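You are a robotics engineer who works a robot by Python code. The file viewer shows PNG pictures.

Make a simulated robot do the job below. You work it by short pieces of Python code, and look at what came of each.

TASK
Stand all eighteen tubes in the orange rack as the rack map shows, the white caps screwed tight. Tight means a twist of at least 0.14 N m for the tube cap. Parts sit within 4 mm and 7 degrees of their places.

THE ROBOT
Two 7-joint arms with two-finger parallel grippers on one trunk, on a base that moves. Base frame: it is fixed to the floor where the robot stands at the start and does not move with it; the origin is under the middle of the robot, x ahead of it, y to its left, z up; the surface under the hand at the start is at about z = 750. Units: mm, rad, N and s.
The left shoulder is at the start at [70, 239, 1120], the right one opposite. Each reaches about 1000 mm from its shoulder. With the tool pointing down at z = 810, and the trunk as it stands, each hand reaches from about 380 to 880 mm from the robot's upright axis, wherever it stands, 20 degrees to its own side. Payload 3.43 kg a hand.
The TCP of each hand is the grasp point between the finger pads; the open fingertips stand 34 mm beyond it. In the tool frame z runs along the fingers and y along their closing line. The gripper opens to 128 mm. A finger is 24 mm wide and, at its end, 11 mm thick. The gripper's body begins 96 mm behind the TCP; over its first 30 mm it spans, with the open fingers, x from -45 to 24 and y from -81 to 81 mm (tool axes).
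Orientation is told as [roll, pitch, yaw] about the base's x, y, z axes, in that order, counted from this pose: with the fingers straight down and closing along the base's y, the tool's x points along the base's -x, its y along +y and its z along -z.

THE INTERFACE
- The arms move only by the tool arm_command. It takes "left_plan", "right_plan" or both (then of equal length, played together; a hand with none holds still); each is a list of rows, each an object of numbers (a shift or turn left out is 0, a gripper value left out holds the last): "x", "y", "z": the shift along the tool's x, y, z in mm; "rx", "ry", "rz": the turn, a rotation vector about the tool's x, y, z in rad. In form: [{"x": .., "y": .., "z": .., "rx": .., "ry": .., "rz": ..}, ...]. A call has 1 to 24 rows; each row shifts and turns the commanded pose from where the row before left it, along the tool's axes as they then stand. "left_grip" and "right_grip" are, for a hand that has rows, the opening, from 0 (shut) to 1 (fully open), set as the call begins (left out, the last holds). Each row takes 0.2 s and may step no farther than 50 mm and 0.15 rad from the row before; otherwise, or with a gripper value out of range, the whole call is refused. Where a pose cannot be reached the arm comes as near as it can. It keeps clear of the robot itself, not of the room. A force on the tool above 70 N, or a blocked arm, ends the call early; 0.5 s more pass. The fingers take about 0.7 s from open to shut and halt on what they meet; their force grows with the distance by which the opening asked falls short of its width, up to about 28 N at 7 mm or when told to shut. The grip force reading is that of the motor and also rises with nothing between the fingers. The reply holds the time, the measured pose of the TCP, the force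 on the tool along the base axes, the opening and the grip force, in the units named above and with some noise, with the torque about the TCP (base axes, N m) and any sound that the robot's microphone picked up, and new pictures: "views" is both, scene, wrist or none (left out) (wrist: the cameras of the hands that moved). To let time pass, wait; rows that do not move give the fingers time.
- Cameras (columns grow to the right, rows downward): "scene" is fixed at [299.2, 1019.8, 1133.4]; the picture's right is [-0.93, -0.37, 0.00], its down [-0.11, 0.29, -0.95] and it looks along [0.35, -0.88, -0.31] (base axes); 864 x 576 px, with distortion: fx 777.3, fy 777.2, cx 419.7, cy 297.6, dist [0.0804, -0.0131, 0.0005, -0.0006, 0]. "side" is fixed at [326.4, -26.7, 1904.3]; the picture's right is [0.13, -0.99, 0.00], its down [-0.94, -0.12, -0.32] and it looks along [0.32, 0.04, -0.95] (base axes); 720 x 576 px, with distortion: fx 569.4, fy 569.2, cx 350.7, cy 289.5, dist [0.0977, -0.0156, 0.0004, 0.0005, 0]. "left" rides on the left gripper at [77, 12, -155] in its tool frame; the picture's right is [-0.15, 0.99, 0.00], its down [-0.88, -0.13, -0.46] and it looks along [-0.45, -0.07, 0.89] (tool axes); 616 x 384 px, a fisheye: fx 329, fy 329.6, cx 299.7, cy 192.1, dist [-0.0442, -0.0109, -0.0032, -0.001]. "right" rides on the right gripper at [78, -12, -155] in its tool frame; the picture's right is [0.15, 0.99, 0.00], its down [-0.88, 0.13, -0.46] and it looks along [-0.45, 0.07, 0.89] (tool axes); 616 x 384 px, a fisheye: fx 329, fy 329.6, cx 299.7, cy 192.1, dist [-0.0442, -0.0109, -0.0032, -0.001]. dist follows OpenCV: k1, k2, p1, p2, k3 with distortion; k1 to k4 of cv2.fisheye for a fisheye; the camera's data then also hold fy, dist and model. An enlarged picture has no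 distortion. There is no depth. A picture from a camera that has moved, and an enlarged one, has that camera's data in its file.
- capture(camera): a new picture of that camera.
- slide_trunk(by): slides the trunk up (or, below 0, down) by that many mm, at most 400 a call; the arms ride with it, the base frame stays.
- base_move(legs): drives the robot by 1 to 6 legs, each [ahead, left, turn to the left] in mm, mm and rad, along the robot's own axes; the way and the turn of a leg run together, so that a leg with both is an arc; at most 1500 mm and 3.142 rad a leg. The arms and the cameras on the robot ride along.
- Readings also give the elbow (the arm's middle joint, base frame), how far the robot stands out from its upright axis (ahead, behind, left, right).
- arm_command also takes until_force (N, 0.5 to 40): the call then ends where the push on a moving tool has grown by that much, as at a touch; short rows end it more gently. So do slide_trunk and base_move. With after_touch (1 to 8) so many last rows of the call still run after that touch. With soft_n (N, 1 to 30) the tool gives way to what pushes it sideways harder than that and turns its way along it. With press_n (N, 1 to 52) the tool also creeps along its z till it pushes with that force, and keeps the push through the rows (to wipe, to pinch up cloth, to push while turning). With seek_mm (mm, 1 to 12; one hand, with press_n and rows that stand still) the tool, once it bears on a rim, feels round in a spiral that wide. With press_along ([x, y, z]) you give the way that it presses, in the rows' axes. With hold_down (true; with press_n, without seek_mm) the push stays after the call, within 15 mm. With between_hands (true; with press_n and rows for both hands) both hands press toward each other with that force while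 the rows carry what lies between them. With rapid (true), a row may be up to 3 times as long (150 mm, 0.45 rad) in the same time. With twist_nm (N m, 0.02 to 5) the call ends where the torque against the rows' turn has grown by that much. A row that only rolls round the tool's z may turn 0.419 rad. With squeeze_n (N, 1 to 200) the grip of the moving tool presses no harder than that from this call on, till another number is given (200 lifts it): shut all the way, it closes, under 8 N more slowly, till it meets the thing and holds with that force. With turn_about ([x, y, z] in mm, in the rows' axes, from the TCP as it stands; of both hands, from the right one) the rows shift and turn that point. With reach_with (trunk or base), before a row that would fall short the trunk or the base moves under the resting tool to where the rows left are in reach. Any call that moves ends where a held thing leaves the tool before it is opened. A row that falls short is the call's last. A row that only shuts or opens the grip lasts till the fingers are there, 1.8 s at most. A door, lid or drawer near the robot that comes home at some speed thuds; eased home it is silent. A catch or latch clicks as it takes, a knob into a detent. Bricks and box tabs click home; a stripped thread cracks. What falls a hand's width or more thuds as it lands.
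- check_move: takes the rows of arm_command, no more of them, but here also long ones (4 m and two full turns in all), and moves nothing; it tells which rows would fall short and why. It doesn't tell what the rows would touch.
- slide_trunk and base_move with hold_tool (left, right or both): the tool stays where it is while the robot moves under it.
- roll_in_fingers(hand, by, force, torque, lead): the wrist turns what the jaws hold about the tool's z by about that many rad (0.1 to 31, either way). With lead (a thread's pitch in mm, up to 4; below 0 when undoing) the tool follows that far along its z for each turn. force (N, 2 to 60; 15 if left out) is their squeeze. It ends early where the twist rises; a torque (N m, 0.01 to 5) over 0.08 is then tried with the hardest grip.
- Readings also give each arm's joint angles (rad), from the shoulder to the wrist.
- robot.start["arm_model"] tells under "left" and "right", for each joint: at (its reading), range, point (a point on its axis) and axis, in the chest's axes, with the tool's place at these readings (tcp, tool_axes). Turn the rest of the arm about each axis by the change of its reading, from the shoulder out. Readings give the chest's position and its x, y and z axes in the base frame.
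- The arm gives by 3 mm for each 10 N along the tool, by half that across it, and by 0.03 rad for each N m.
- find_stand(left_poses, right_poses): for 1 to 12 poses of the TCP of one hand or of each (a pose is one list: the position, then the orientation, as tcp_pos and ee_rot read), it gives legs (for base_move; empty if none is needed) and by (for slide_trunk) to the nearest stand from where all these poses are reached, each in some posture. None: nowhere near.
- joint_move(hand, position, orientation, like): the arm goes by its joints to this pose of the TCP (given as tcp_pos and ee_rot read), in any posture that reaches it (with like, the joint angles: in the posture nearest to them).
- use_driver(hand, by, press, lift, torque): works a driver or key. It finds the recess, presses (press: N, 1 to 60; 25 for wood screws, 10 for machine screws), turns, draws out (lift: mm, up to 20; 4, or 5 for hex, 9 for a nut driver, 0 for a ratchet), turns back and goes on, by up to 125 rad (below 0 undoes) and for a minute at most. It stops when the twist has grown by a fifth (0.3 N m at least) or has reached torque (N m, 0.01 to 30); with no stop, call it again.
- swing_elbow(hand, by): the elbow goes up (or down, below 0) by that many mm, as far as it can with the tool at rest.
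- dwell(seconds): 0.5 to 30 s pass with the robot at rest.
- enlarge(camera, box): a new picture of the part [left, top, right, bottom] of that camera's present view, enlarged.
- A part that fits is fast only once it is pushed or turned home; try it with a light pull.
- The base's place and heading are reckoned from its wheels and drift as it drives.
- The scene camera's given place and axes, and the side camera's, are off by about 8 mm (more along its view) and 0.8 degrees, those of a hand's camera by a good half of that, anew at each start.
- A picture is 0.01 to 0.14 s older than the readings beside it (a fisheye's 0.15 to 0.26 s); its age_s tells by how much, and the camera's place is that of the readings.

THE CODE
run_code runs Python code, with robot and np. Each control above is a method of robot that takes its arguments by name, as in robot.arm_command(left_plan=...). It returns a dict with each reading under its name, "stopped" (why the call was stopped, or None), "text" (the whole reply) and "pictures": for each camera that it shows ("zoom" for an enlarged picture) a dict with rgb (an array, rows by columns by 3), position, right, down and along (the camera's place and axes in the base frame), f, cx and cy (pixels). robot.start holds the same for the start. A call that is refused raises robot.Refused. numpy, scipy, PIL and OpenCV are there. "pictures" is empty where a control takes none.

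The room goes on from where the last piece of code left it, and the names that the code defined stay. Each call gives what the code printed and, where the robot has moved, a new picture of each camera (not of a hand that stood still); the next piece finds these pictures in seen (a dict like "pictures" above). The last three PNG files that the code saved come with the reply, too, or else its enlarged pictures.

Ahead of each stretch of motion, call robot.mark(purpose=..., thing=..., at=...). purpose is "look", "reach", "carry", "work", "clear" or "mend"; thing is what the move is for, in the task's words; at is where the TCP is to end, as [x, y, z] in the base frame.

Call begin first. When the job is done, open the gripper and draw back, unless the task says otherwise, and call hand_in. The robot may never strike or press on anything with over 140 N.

Request:
begin()

```text
The code runs in /workdir/runs/start0.
t: 0.0
left_tcp_pos: [463.6, 336.2, 1099.5]
left_ee_rot: [-0.001, 0.0, 0.002]
left_contact_force: [-0.6, 0.1, 0.8]
left_wrist_torque: [0.01, -0.01, -0.02]
left_gripper_width: 128.0
left_grasp_force: 0.0
left_joint angles: [1.78, 1.04, -1.178, 2.063, 1.963, -2.011, 1.134]
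left_elbow: [303.3, 596.1, 1182.5]
right_tcp_pos: [515.1, -84.1, 1035.3]
right_ee_rot: [-0.002, 0.001, 0.0]
right_contact_force: [0.1, 0.3, -0.4]
right_wrist_torque: [0.0, 0.03, 0.0]
right_gripper_width: 128.1
right_grasp_force: 0.0
right_joint angles: [1.658, 0.461, -1.241, 1.943, -1.36, 1.883, -1.614]
right_elbow: [465.3, -402.5, 1165.1]
trunk travel left (down, up): [-600.0, 340.0]
robot x, y, heading: [-0.4, 0.9, -0.002]
stands out: [570.0, 299.0, 675.0, 476.0]
chest position: [5.2, 1.5, 1119.4]
chest axes: [[1.0, 0.0, -0.0039], [0.0, 1.0, -0.001], [0.0039, 0.001, 1.0]]
at 0 s; pictures: scene, right, left, side
```

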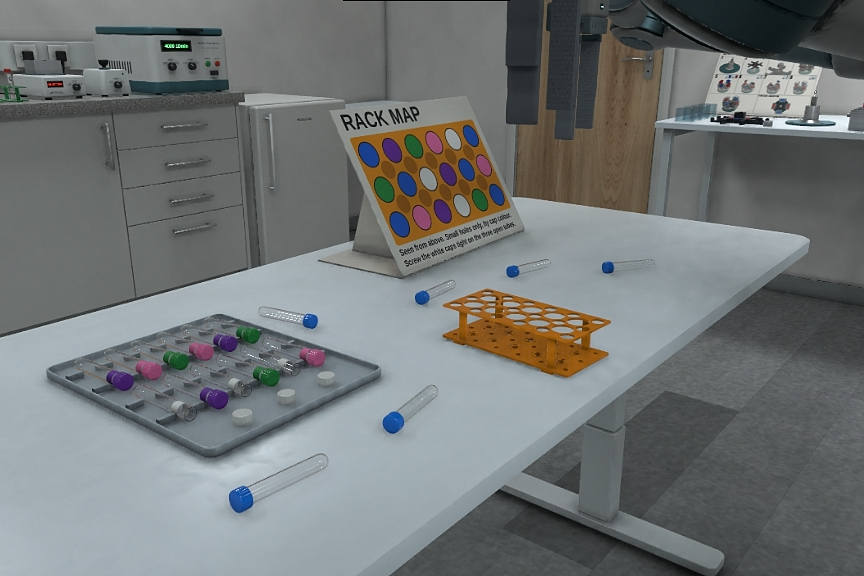

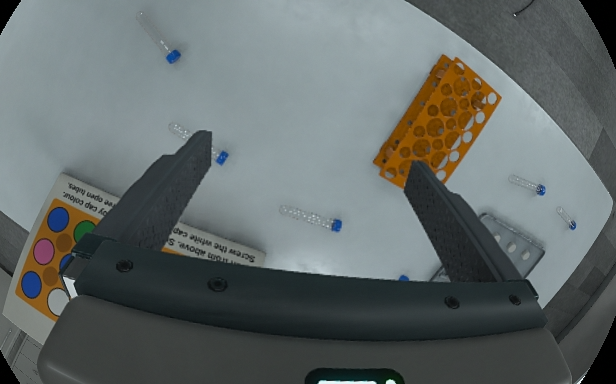

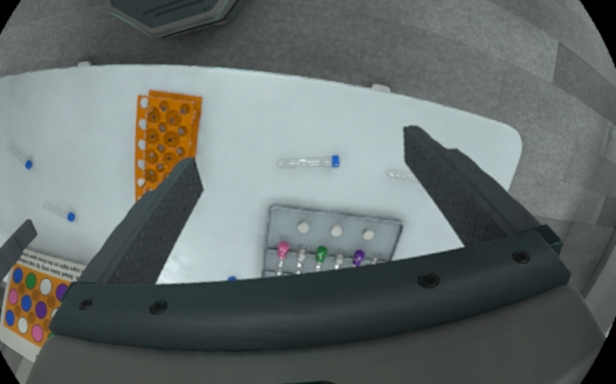

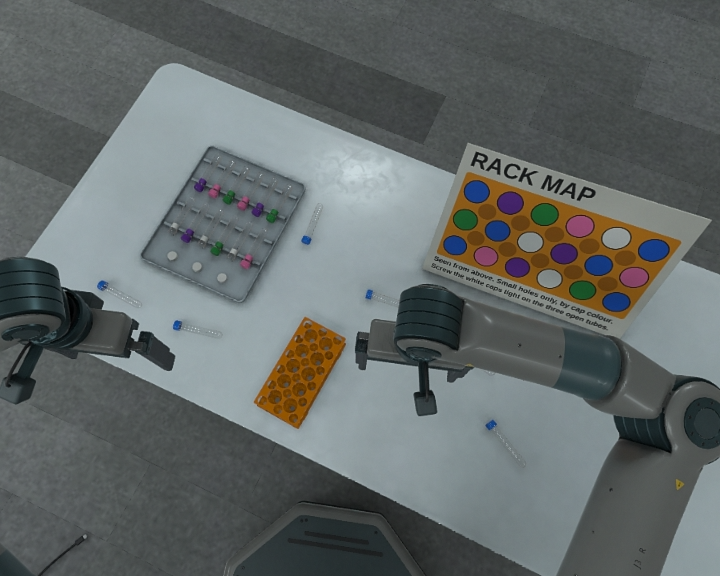

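```python
import os, json
print(os.getcwd(), os.listdir('.'))
print(robot.start.keys())
for k,v in robot.start.items():
    if k not in('pictures','text'): print(k, v)
for k,p in robot.start['pictures'].items():
    print(k, {kk:(vv if kk!='rgb' else vv.shape) for kk,vv in p.items()})
r=robot.enlarge(camera='side', box=[230,300,390,440])
print(r['text'])
print({kk:(vv if kk!='rgb' else vv.shape) for kk,vv in r['pictures']['zoom'].items()})
r2=robot.enlarge(camera='side', box=[410,130,720,350])
r3=robot.enlarge(camera='side', box=[130,135,330,315])
```

```text
/workdir/runs/start0 ['now.json', '.link', '.new', '.mark', '.shown', 'printed.txt', 'pics']
dict_keys(['stopped', 'text', 't', 'left_tcp_pos', 'left_ee_rot', 'left_contact_force', 'left_wrist_torque', 'left_gripper_width', 'left_grasp_force', 'left_joint angles', 'left_elbow', 'right_tcp_pos', 'right_ee_rot', 'right_contact_force', 'right_wrist_torque', 'right_gripper_width', 'right_grasp_force', 'right_joint angles', 'right_elbow', 'trunk travel left (down, up)', 'robot x, y, heading', 'stands out', 'chest position', 'chest axes', 'pictures', 'arm_model'])
stopped None
t 0.0
left_tcp_pos [463.6, 336.2, 1099.5]
left_ee_rot [-0.001, 0.0, 0.002]
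left_contact_force [-0.6, 0.1, 0.8]
left_wrist_torque [0.01, -0.01, -0.02]
left_gripper_width 128.0
left_grasp_force 0.0
left_joint angles [1.78, 1.04, -1.178, 2.063, 1.963, -2.011, 1.134]
left_elbow [303.3, 596.1, 1182.5]
right_tcp_pos [515.1, -84.1, 1035.3]
right_ee_rot [-0.002, 0.001, 0.0]
right_contact_force [0.1, 0.3, -0.4]
right_wrist_torque [0.0, 0.03, 0.0]
right_gripper_width 128.1
right_grasp_force 0.0
right_joint angles [1.658, 0.461, -1.241, 1.943, -1.36, 1.883, -1.614]
right_elbow [465.3, -402.5, 1165.1]
trunk travel left (down, up) [-600.0, 340.0]
robot x, y, heading [-0.4, 0.9, -0.002]
stands out [570.0, 299.0, 675.0, 476.0]
chest position [5.2, 1.5, 1119.4]
chest axes [[1.0, 0.0, -0.0039], [0.0, 1.0, -0.001], [0.0039, 0.001, 1.0]]
arm_model {'left': {'at': [1.77989, 1.04004, -1.1774, 2.06368, 1.9628, -2.01027, 1.13359], 'range': [[-1.15192, 2.96706], [-0.40143, 2.56563], [-2.56563, 2.56563], [0.03491, 2.51327], [-2.86234, 2.86234], [-2.00713, 2.00713], [-3.00197, 3.00197]], 'point': [[65.6, 162.2, 0.8], [65.6, 238.3, 0.9], [129.2, 349.2, 14.7], [300.3, 592.5, 64.8], [366.3, 521.7, 122.3], [453.4, 333.9, 220.0], [453.8, 334.0, 165.0]], 'axis': [[0.0, -1.0, -0.001], [-0.2114, -0.001, 0.9774], [-0.4947, -0.8623, -0.1079], [0.5184, -0.1932, -0.833], [-0.3805, 0.8203, -0.427], [-0.9058, -0.4237, -0.0069], [-0.007, -0.0013, 1.0]], 'slides': [False, False, False, False, False, False, False], 'tcp': [455.0, 334.2, -16.0], 'tool_axes': [[-1.0, -0.0004, -0.007], [-0.0004, 1.0, 0.0013], [0.007, 0.0013, -1.0]]}, 'right': {'at': [1.65754, 0.46007, -1.24058, 1.94185, -1.35909, 1.88251, -1.61408], 'range': [[-1.15192, 2.96706], [-0.40143, 2.56563], [-2.56563, 2.56563], [0.03491, 2.51327], [-2.86234, 2.86234], [-2.00713, 2.00713], [-3.00197, 3.00197]], 'point': [[65.6, -164.4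, 0.5], [65.6, -240.6, 0.4], [180.3, -297.6, 10.8], [460.6, -403.2, 46.8], [496.5, -304.3, 86.7], [505.5, -86.7, 157.2], [505.8, -86.6, 102.2]], 'axis': [[0.0, -1.0, -0.001], [0.0906, 0.001, -0.9959], [0.8923, -0.4441, 0.0807], [-0.2291, -0.2915, 0.9287], [0.0389, 0.9506, 0.3079], [-0.999, 0.0431, -0.0067], [0.0067, 0.001, -1.0]], 'slides': [False, False, False, False, False, False, False], 'tcp': [507.0, -86.4, -78.8], 'tool_axes': [[-1.0, -0.0001, -0.0067], [-0.0001, 1.0, 0.001], [0.0067, 0.001, -1.0]]}}
scene {'position': array([ 299.2, 1019.8, 1133.4]), 'right': array([-0.9296, -0.3685,  0.    ]), 'down': array([-0.1139,  0.2874, -0.951 ]), 'along': array([ 0.3504, -0.8841, -0.3091]), 'f': 777.3, 'cx': 419.7, 'cy': 297.6, 'fy': 777.2, 'dist': array([ 0.0804, -0.0131,  0.0005, -0.0006,  0.    ]), 'model': 'radial', 'age_s': 0.091, 'rgb': (576, 864, 3)}
right {'position': array([ 438.5,  -96.5, 1190.7]), 'right': array([-0.1463,  0.9892, -0.0025]), 'down': array([0.8818, 0.1316, 0.453 ]), 'along': array([ 0.4484,  0.064 , -0.8916]), 'f': 329.0, 'cx': 299.7, 'cy': 192.1, 'fy': 329.6, 'dist': array([-0.0442, -0.0109, -0.0032, -0.001 ]), 'model': 'fisheye', 'age_s': 0.219, 'rgb': (384, 616, 3)}
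left {'position': array([ 385.7,  347.5, 1252.2]), 'right': array([ 0.1464,  0.9893, -0.0019]), 'down': array([ 0.8804, -0.1294,  0.4563]), 'along': array([ 0.4511, -0.0684, -0.8898]), 'f': 329.0, 'cx': 299.7, 'cy': 192.1, 'fy': 329.6, 'dist': array([-0.0442, -0.0109, -0.0032, -0.001 ]), 'model': 'fisheye', 'age_s': 0.229, 'rgb': (384, 616, 3)}
side {'position': array([ 326.4,  -26.7, 1904.3]), 'right': array([ 0.1318, -0.9913,  0.    ]), 'down': array([-0.9392, -0.1248, -0.3199]), 'along': array([ 0.3171,  0.0422, -0.9474]), 'f': 569.4, 'cx': 350.7, 'cy': 289.5, 'fy': 569.2, 'dist': array([ 0.0977, -0.0156,  0.0004,  0.0005,  0.    ]), 'model': 'radial', 'age_s': 0.064, 'rgb': (576, 720, 3)}
4.16 times; it has an f, cx and cy of its own
{'position': array([ 326.4,  -26.7, 1904.3]), 'right': array([ 0.1318, -0.9913,  0.    ]), 'down': array([-0.9392, -0.1248, -0.3199]), 'along': array([ 0.3171,  0.0422, -0.9474]), 'f': 2369.2, 'cx': 528.3, 'cy': -43.6, 'age_s': 0.064, 'rgb': (579, 720, 3)}
at 0 s; pictures: 002_zoom.png, 003_zoom.png, 004_zoom.png
```

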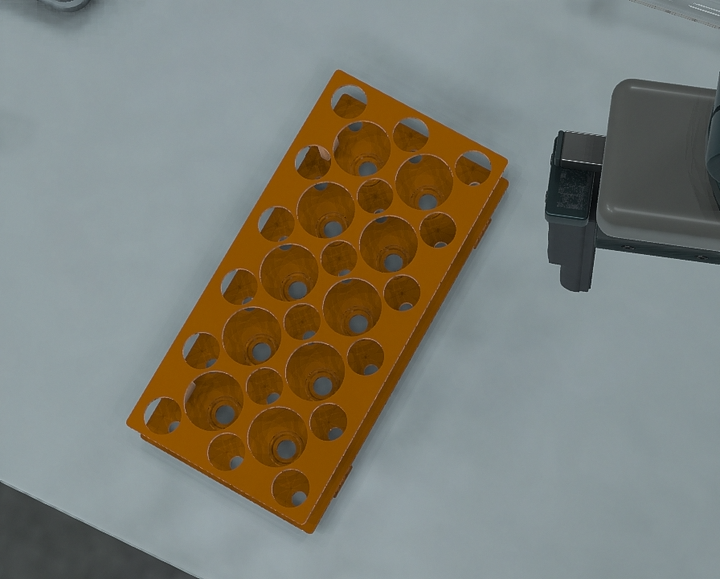

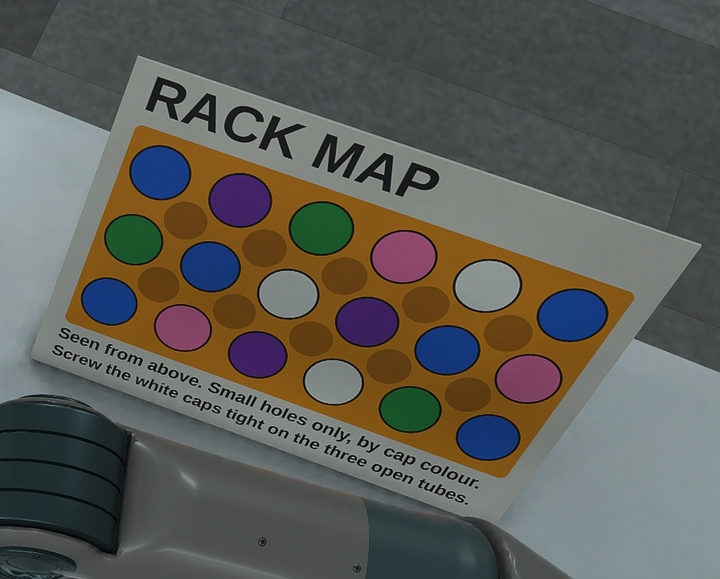

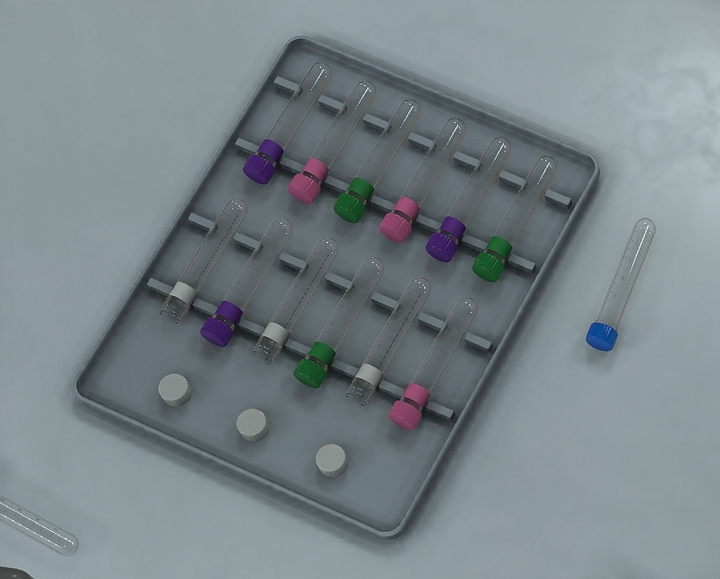

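```python
r=robot.enlarge(camera='scene', box=[430,270,630,390])
r2=robot.enlarge(camera='scene', box=[130,310,350,450])
r3=robot.enlarge(camera='scene', box=[310,85,550,290])
```

```text
at 0 s; pictures: 005_zoom.png, 006_zoom.png, 007_zoom.png
```

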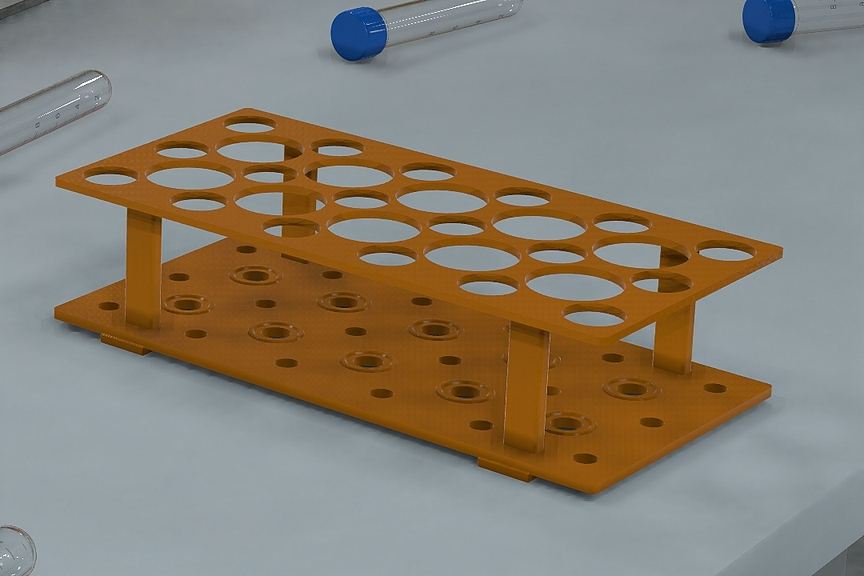

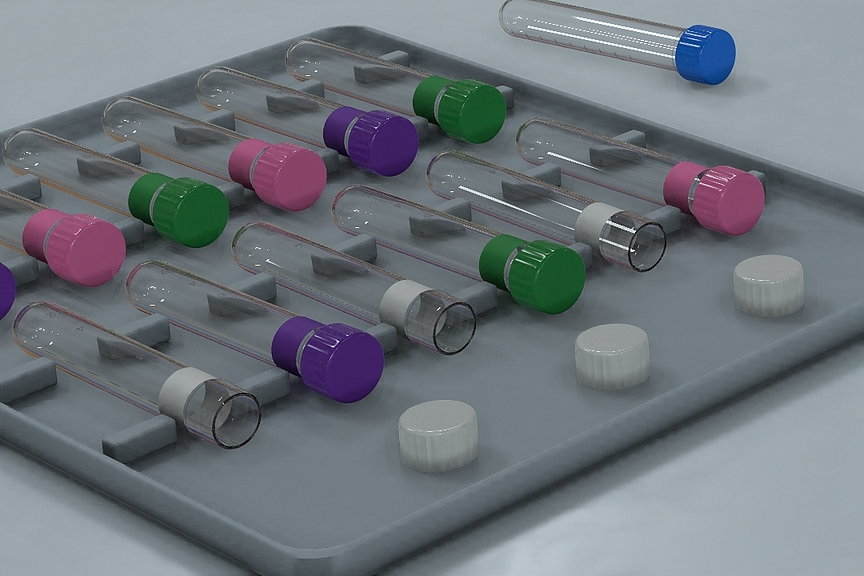

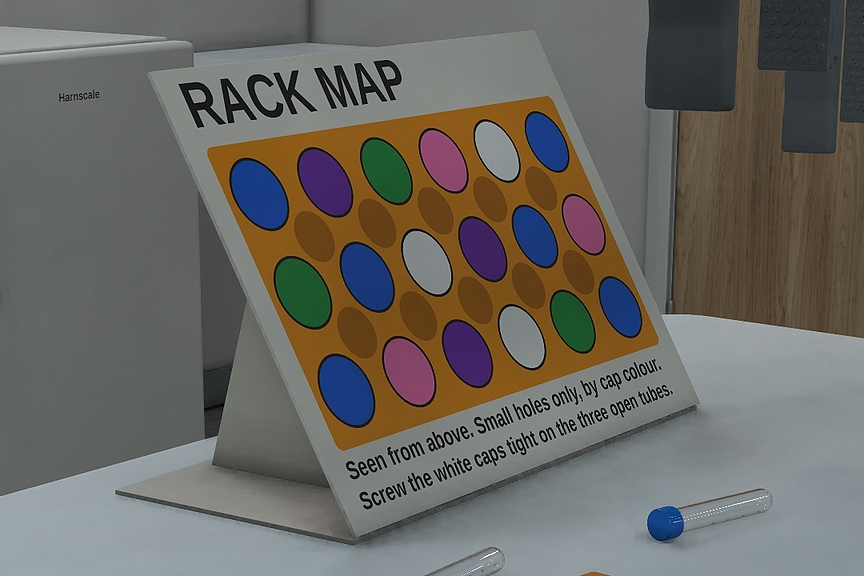

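```python
r=robot.enlarge(camera='right', box=[360,40,520,200])
r2=robot.enlarge(camera='left', box=[110,75,230,205])
r3=robot.enlarge(camera='scene', box=[200,370,460,530])
```

```text
at 0 s; pictures: 008_zoom.png, 009_zoom.png, 010_zoom.png
```

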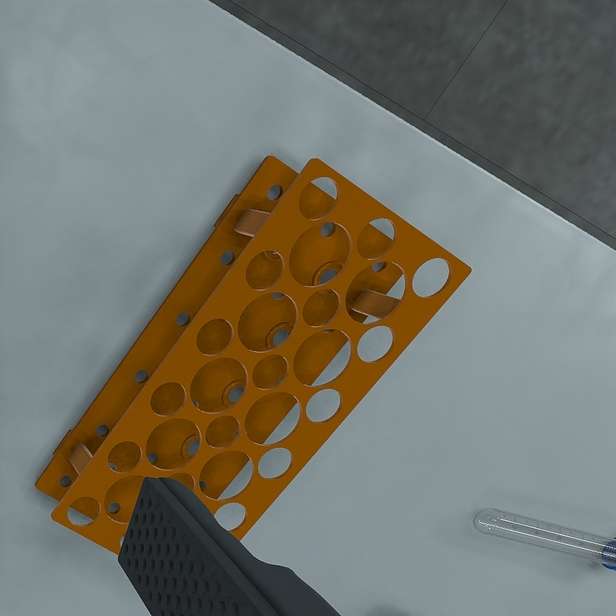

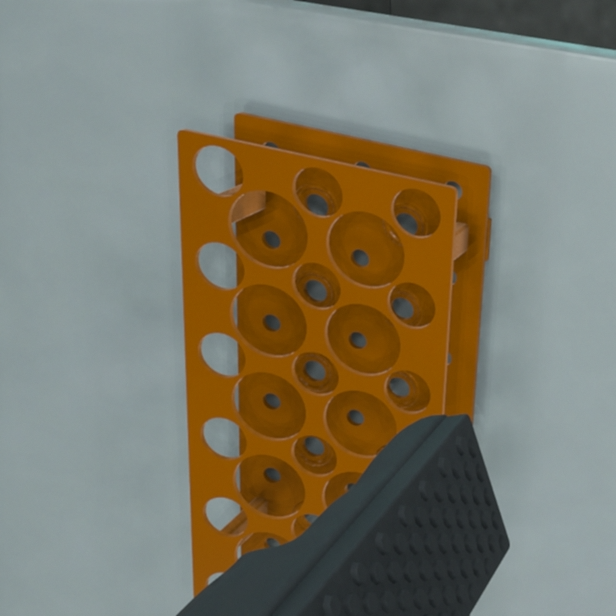

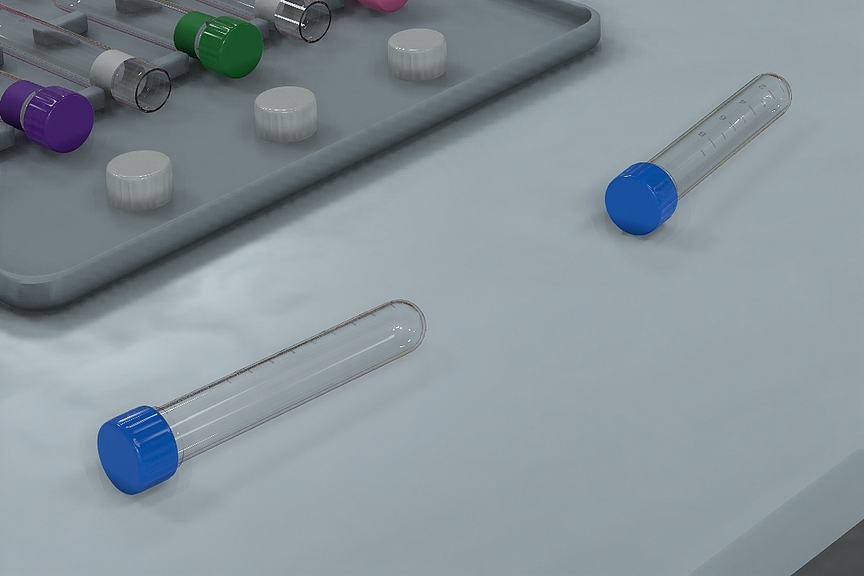

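```python
import cv2, numpy as np, pickle
from PIL import Image, ImageDraw
from scipy.spatial.transform import Rotation as Rot
from scipy.optimize import least_squares
np.set_printoptions(precision=2, suppress=True, linewidth=160)
def zoom(cam, box):
    r=robot.enlarge(camera=cam, box=[int(b) for b in box]); p=dict(r['pictures']['zoom']); p['cam']=cam; return p
def camR(p): return np.array([p['right'],p['down'],p['along']],float)
def proj(p,X):
    X=np.atleast_2d(np.asarray(X,float)); c=(X-p['position'])@camR(p).T
    x=c[:,0]/c[:,2]; y=c[:,1]/c[:,2]; m=p.get('model')
    if m=='radial':
        k1,k2,p1,p2,k3=p['dist']; r2=x*x+y*y; g=1+k1*r2+k2*r2**2+k3*r2**3
        x,y=x*g+2*p1*x*y+p2*(r2+2*x*x), y*g+p1*(r2+2*y*y)+2*p2*x*y
    elif m=='fisheye':
        k=p['dist']; rr=np.hypot(c[:,0],c[:,1])+1e-12; th=np.arctan2(rr,c[:,2]); td=th*(1+k[0]*th**2+k[1]*th**4+k[2]*th**6+k[3]*th**8)
        x,y=c[:,0]/rr*td,c[:,1]/rr*td
    return np.stack([p['f']*x+p['cx'],p.get('fy',p['f'])*y+p['cy']],1)
def ray(p,uv):
    uv=np.atleast_2d(np.asarray(uv,float)); m=p.get('model')
    K=np.array([[p['f'],0,p['cx']],[0,p.get('fy',p['f']),p['cy']],[0,0,1]])
    if m=='radial': n=cv2.undistortPoints(uv[:,None],K,np.array(p['dist']))[:,0]
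    elif m=='fisheye': n=cv2.fisheye.undistortPoints(uv[:,None],K,np.array(p['dist']))[:,0]
    else: n=(uv-[p['cx'],p['cy']])/p['f']
    d=np.c_[n,np.ones(len(n))]@camR(p); return d/np.linalg.norm(d,axis=1)[:,None]
def onz(p,uv,z):
    d=ray(p,uv); t=(z-p['position'][2])/d[:,2]; return p['position']+d*t[:,None]
def tri(obs):
    A=np.zeros((3,3)); b=np.zeros(3)
    for p,uv in obs:
        d=ray(p,uv)[0]; M=np.eye(3)-np.outer(d,d); A+=M; b+=M@p['position']
    X=np.linalg.solve(A,b); return X,[np.linalg.norm(np.cross(X-p['position'],ray(p,uv)[0])) for p,uv in obs]
def save(img,name): Image.fromarray(np.ascontiguousarray(img)).save(name)
Z={}
Z['side_rack']=zoom('side',[240,312,360,432])
Z['scene_rack']=zoom('scene',[436,275,616,395])
Z['right_rack']=zoom('right',[360,45,510,195])
Z['left_rack']=zoom('left',[110,80,230,200])
for k,p in Z.items(): print(k,p['rgb'].shape,p['f'],p['cx'],p['cy'],p['along'])
save(Z['side_rack']['rgb'],'a.png');save(Z['scene_rack']['rgb'],'b.png');save(Z['right_rack']['rgb'],'c.png')
```

```text
side_rack (579, 720, 3) 2761.6 604.8 -108.7 [ 0.32  0.04 -0.95]
scene_rack (576, 864, 3) 3734.2 -76.6 108.7 [ 0.35 -0.88 -0.31]
right_rack (616, 616, 3) 917.3 -170.3 577.3 [ 0.45  0.06 -0.89]
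left_rack (616, 616, 3) 1259.1 887.0 552.0 [ 0.45 -0.07 -0.89]
at 0 s; pictures: a.png, b.png, c.png
```

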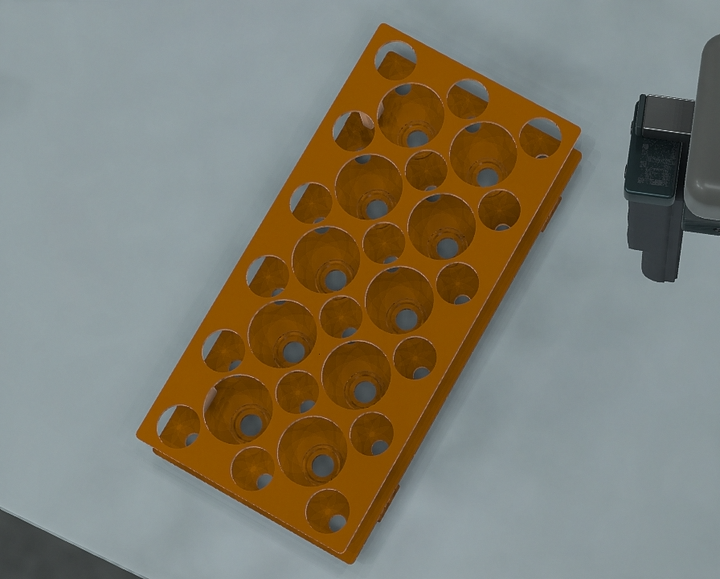

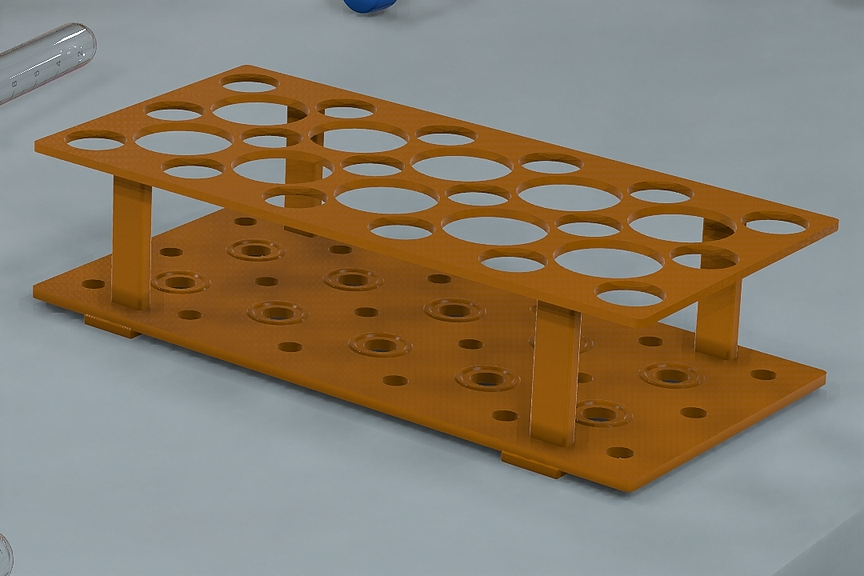

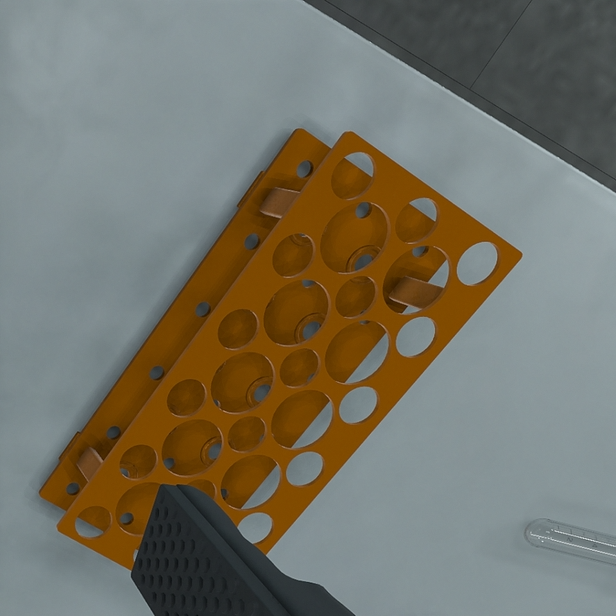

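```python
Z['left_caps']=zoom('left',[260,185,410,275])
Z['side_tray1']=zoom('side',[150,200,270,300])
save(Z['left_rack']['rgb'],'a.png');save(Z['left_caps']['rgb'],'b.png');save(Z['side_tray1']['rgb'],'c.png')
```

```text
at 0 s; pictures: a.png, b.png, c.png
```

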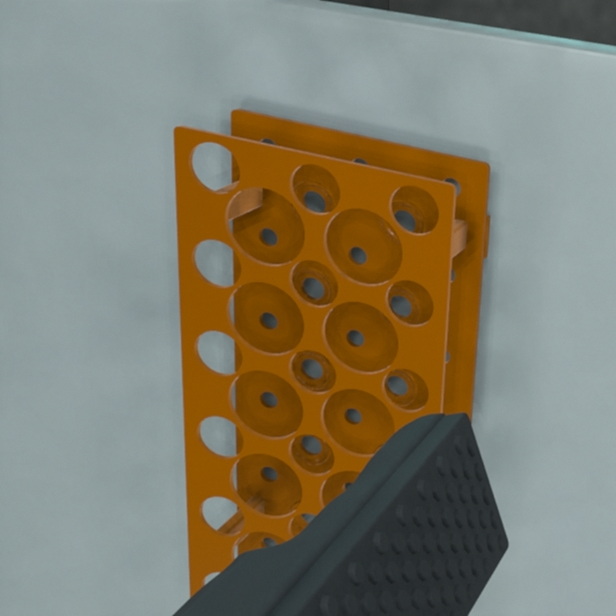

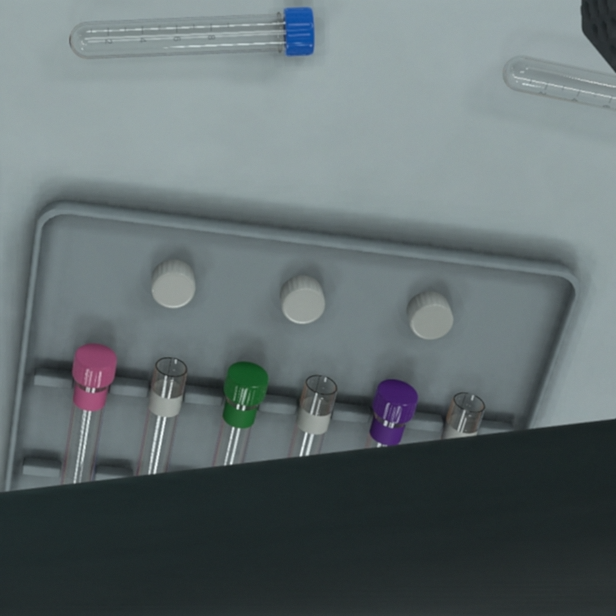

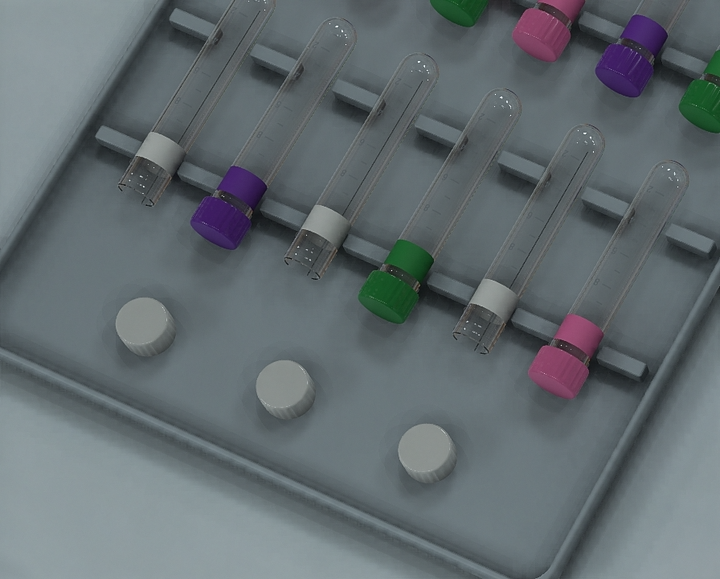

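```python
P0=robot.start['pictures']
def hsv(img): return cv2.cvtColor(img,cv2.COLOR_RGB2HSV).astype(float)
def cmask(img,col):
    im=img.astype(float); R,G,B=im[...,0],im[...,1],im[...,2]
    if col=='blue': return (B-R>45)&(B-G>22)
    if col=='green': return (G-R>20)&(G-B>14)
    if col=='purple': return (B-G>22)&(R-G>8)
    if col=='pink': return (R-G>25)&(B-G>5)&(R>B)
    if col=='orange': return (R-B>45)&(R>G)
def blob(p,col,near=None,minA=30):
    m=cmask(p['rgb'],col).astype(np.uint8)
    m=cv2.morphologyEx(m,cv2.MORPH_OPEN,np.ones((3,3),np.uint8))
    cs,_=cv2.findContours(m,cv2.RETR_EXTERNAL,cv2.CHAIN_APPROX_NONE)
    out=[]
    for c in cs:
        h=cv2.convexHull(c); M=cv2.moments(h)
        if M['m00']>minA: out.append((np.array([M['m10']/M['m00'],M['m01']/M['m00']]),M['m00'],c))
    if near is not None: out.sort(key=lambda o:np.linalg.norm(o[0]-near))
    return out
def zoomat(cam,uv,half):
    H,W=P0[cam]['rgb'].shape[:2]
    l=int(np.clip(uv[0]-half,0,W-2*half)); t=int(np.clip(uv[1]-half,0,H-2*half))
    return zoom(cam,[l,t,l+2*half,t+2*half])
blues={'b1':{'side':(102,286),'scene':(240,498),'right':(573,225)},
'b2':{'side':(177,325),'scene':(393,422),'right':(541,189),'left':(336,161)},
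'b3':{'side':(306,240),'scene':(310,321)},
'b4':{'side':(370,295),'scene':(422,297),'right':(337,225)},
'b5':{'scene':(512,271),'right':(222,157),'left':(71,216)},
'b6':{'side':(490,426),'scene':(607,267),'right':(173,56),'left':(29,164)}}
OBS={}; tiles=[]
for b,d in blues.items():
    OBS[b]=[]
    for cam,uv in d.items():
        p=zoomat(cam,uv,50); X=P0[cam]['position']+500*ray(P0[cam],uv)[0]
        o=blob(p,'blue',proj(p,X)[0])[0]
        OBS[b].append((p,o[0])); Z[cam+'_'+b]=p
        im=p['rgb'].copy(); cv2.drawContours(im,[o[2]],-1,(255,255,0),1); c=o[0].astype(int)
        im=cv2.copyMakeBorder(im,100,100,100,100,cv2.BORDER_CONSTANT); tiles.append(im[c[1]+100-90:c[1]+190,c[0]+10:c[0]+190])
    print(b,tri(OBS[b]))
def mosaic(tiles,n):
    while len(tiles)%n: tiles=tiles+[np.zeros_like(tiles[0])]
    return np.vstack([np.hstack(tiles[i:i+n]) for i in range(0,len(tiles),n)])
save(mosaic(tiles,7),'a.png')
```

```text
b1 (array([647.22, 540.56, 769.25]), [np.float64(3.762738068002413), np.float64(2.802720669767387), np.float64(3.8682482593319336)])
b2 (array([583.65, 370.91, 769.66]), [np.float64(5.195970087638615), np.float64(1.7718039579309974), np.float64(2.2377156150392974), np.float64(4.276451374831203)])
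b3 (array([808.65, 135.45, 770.01]), [np.float64(3.230880644120284), np.float64(3.230880644119944)])
b4 (array([699.53,  -8.37, 774.18]), [np.float64(7.18045124995765), np.float64(3.317962055528299), np.float64(6.808812061544206)])
b5 (array([ 611.24, -178.9 ,  779.28]), [np.float64(1.0704662928638229), np.float64(1.4727531231124475), np.float64(2.514572008290162)])
b6 (array([ 472.89, -269.95,  773.1 ]), [np.float64(10.344833640967948), np.float64(3.8100047492602878), np.float64(9.726838677969427), np.float64(3.928875021218633)])
at 0 s; pictures: a.png
```

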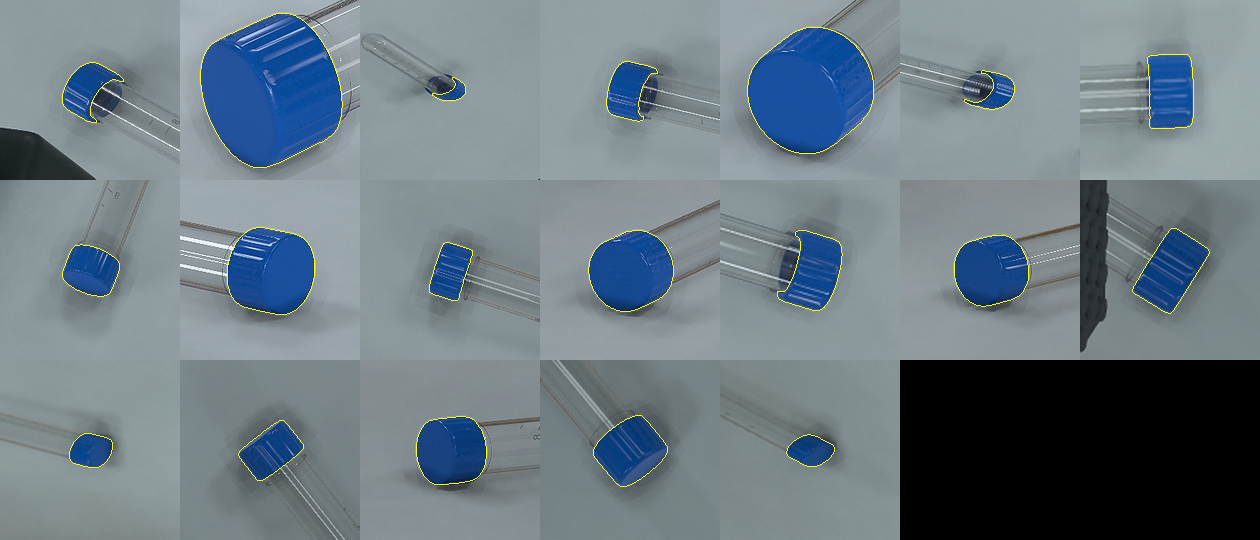

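```python
def Rtool(rpy): return Rot.from_euler('xyz',rpy).as_matrix()@np.diag([-1.,1,-1])
def rpy_of(R): return Rot.from_matrix(R@np.diag([-1.,1,-1])).as_euler('xyz')
def pose(r,h): return np.array(r[h+'_tcp_pos'],float),Rtool(r[h+'_ee_rot'])
S=robot.start
def tips(r,h,w=None):
    p,R=pose(r,h); w=r[h+'_gripper_width'] if w is None else w
    return np.array([p+R@np.array([x,s*(w/2+t),34]) for s in(-1,1) for t in(0,11) for x in(-12,12)])
def mark(p,X,col=(255,0,0),im=None,lab=None):
    im=p['rgb'].copy() if im is None else im
    for k,uv in enumerate(proj(p,X)):
        if np.all(np.abs(uv)<1e4):
            cv2.circle(im,tuple(np.round(uv*8).astype(int)),14,col,-1,cv2.LINE_AA,3)
            if lab: cv2.putText(im,str(k),tuple(np.round(uv+3).astype(int)),0,0.4,col,1)
    return im
Z['scene_f']=zoom('scene',[470,0,680,150])
Z['right_f1']=zoom('right',[60,110,230,280]); Z['right_f2']=zoom('right',[380,140,550,310])
Z['left_f1']=zoom('left',[50,140,220,310]); Z['left_f2']=zoom('left',[385,105,555,275])
save(mark(Z['scene_f'],np.vstack([tips(S,'left'),tips(S,'right')]),lab=1),'a.png')
save(np.hstack([mark(Z[k],tips(S,'right'),lab=1) for k in('right_f1','right_f2')]),'b.png')
save(np.hstack([mark(Z[k],tips(S,'left'),lab=1) for k in('left_f1','left_f2')]),'c.png')
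```

```text
at 0 s; pictures: a.png, b.png, c.png
```

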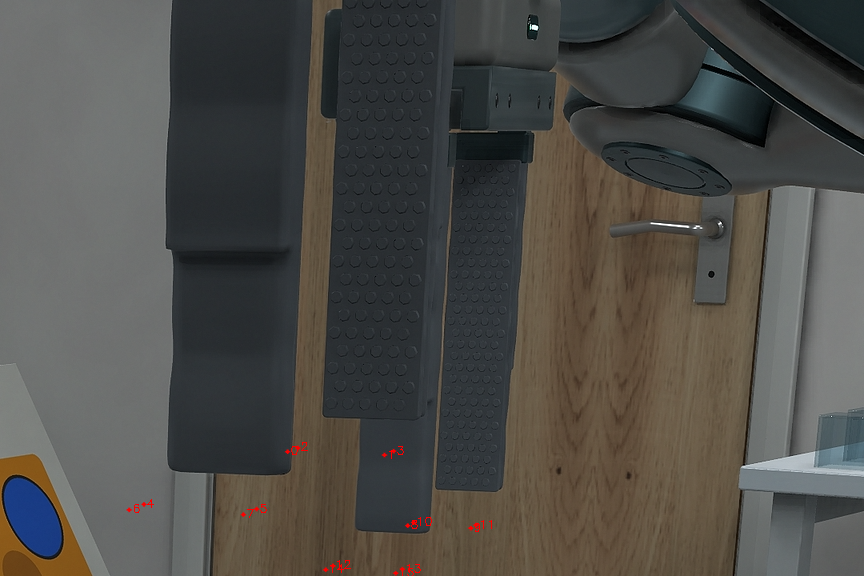

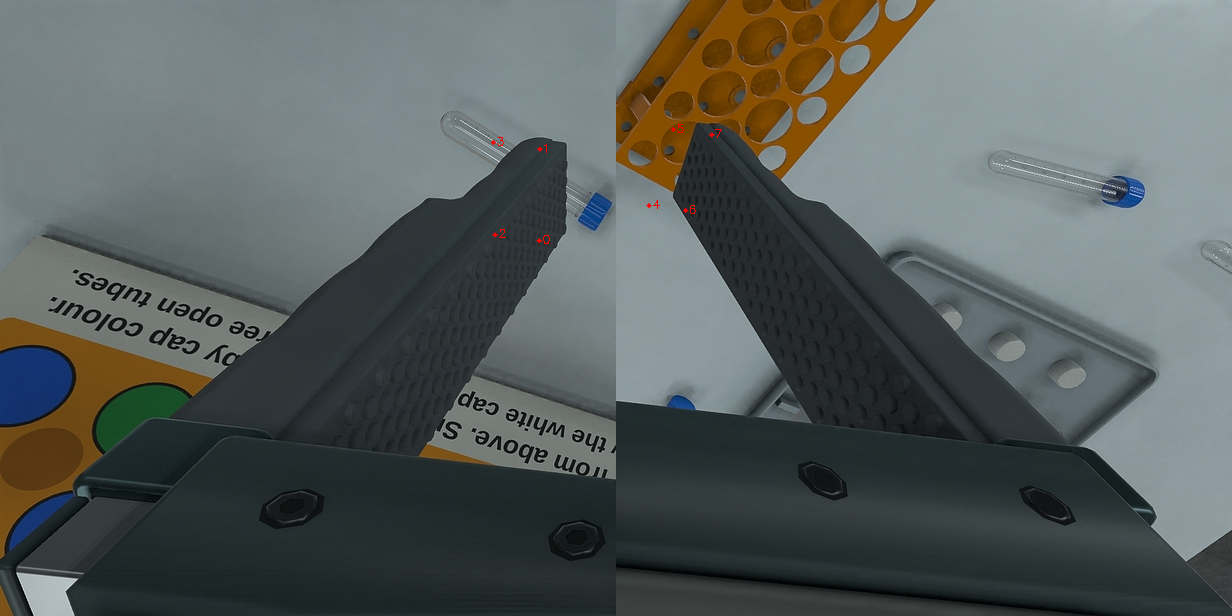

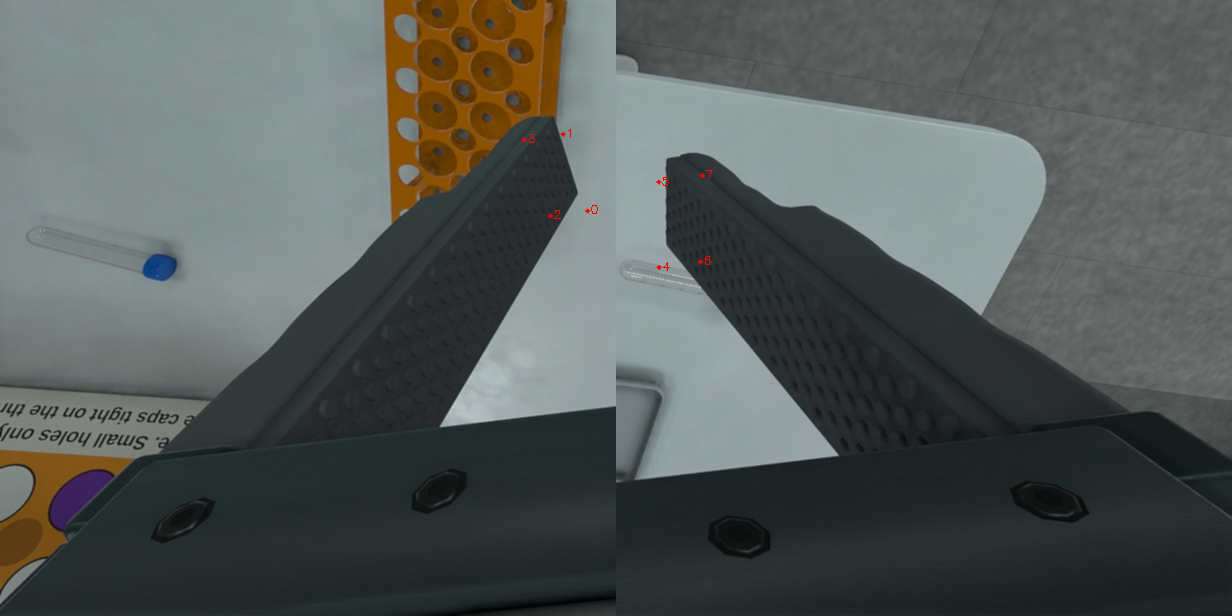

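```python
def crop(p,uv,half=25,s=6,grid=True,gain=1.5,pts=None):
    u,v=int(round(uv[0])),int(round(uv[1])); im=cv2.copyMakeBorder(p['rgb'],200,200,200,200,cv2.BORDER_CONSTANT)
    t=im[v+200-half:v+200+half+1,u+200-half:u+200+half+1]
    t=cv2.resize(np.clip(t*gain,0,255).astype(np.uint8),None,fx=s,fy=s,interpolation=cv2.INTER_CUBIC)
    for q in ([uv] if pts is None else pts):
        c=((np.array(q)-[u-half,v-half]+0.5)*s-0.5); cv2.circle(t,tuple(np.round(c*8).astype(int)),16,(255,0,0),-1,cv2.LINE_AA,3)
    return t
FT=[('scene_f','left',0,(323,416)),('scene_f','left',1,(423,418)),('scene_f','right',0,(436,489)),('scene_f','right',1,(500,491)),
('right_f1','right',1,(566,143)),('right_f1','right',0,(566,231)),('right_f2','right',5,(81,124)),('right_f2','right',4,(57,198)),
('left_f1','left',1,(555,118)),('left_f1','left',0,(577,193)),('left_f2','left',5,(51,159)),('left_f2','left',4,(51,245))]
save(mosaic([crop(Z[k],uv,20,6,gain=1.8) for k,h,i,uv in FT],4),'a.png')
Z['side_f']=zoom('side',[120,310,200,390]); Z['side_f2']=zoom('side',[340,300,490,420])
save(mark(Z['side_f'],tips(S,'left'),lab=1),'b.png');save(mark(Z['side_f2'],tips(S,'right'),lab=1),'c.png')
```

```text
at 0 s; pictures: a.png, b.png, c.png
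```

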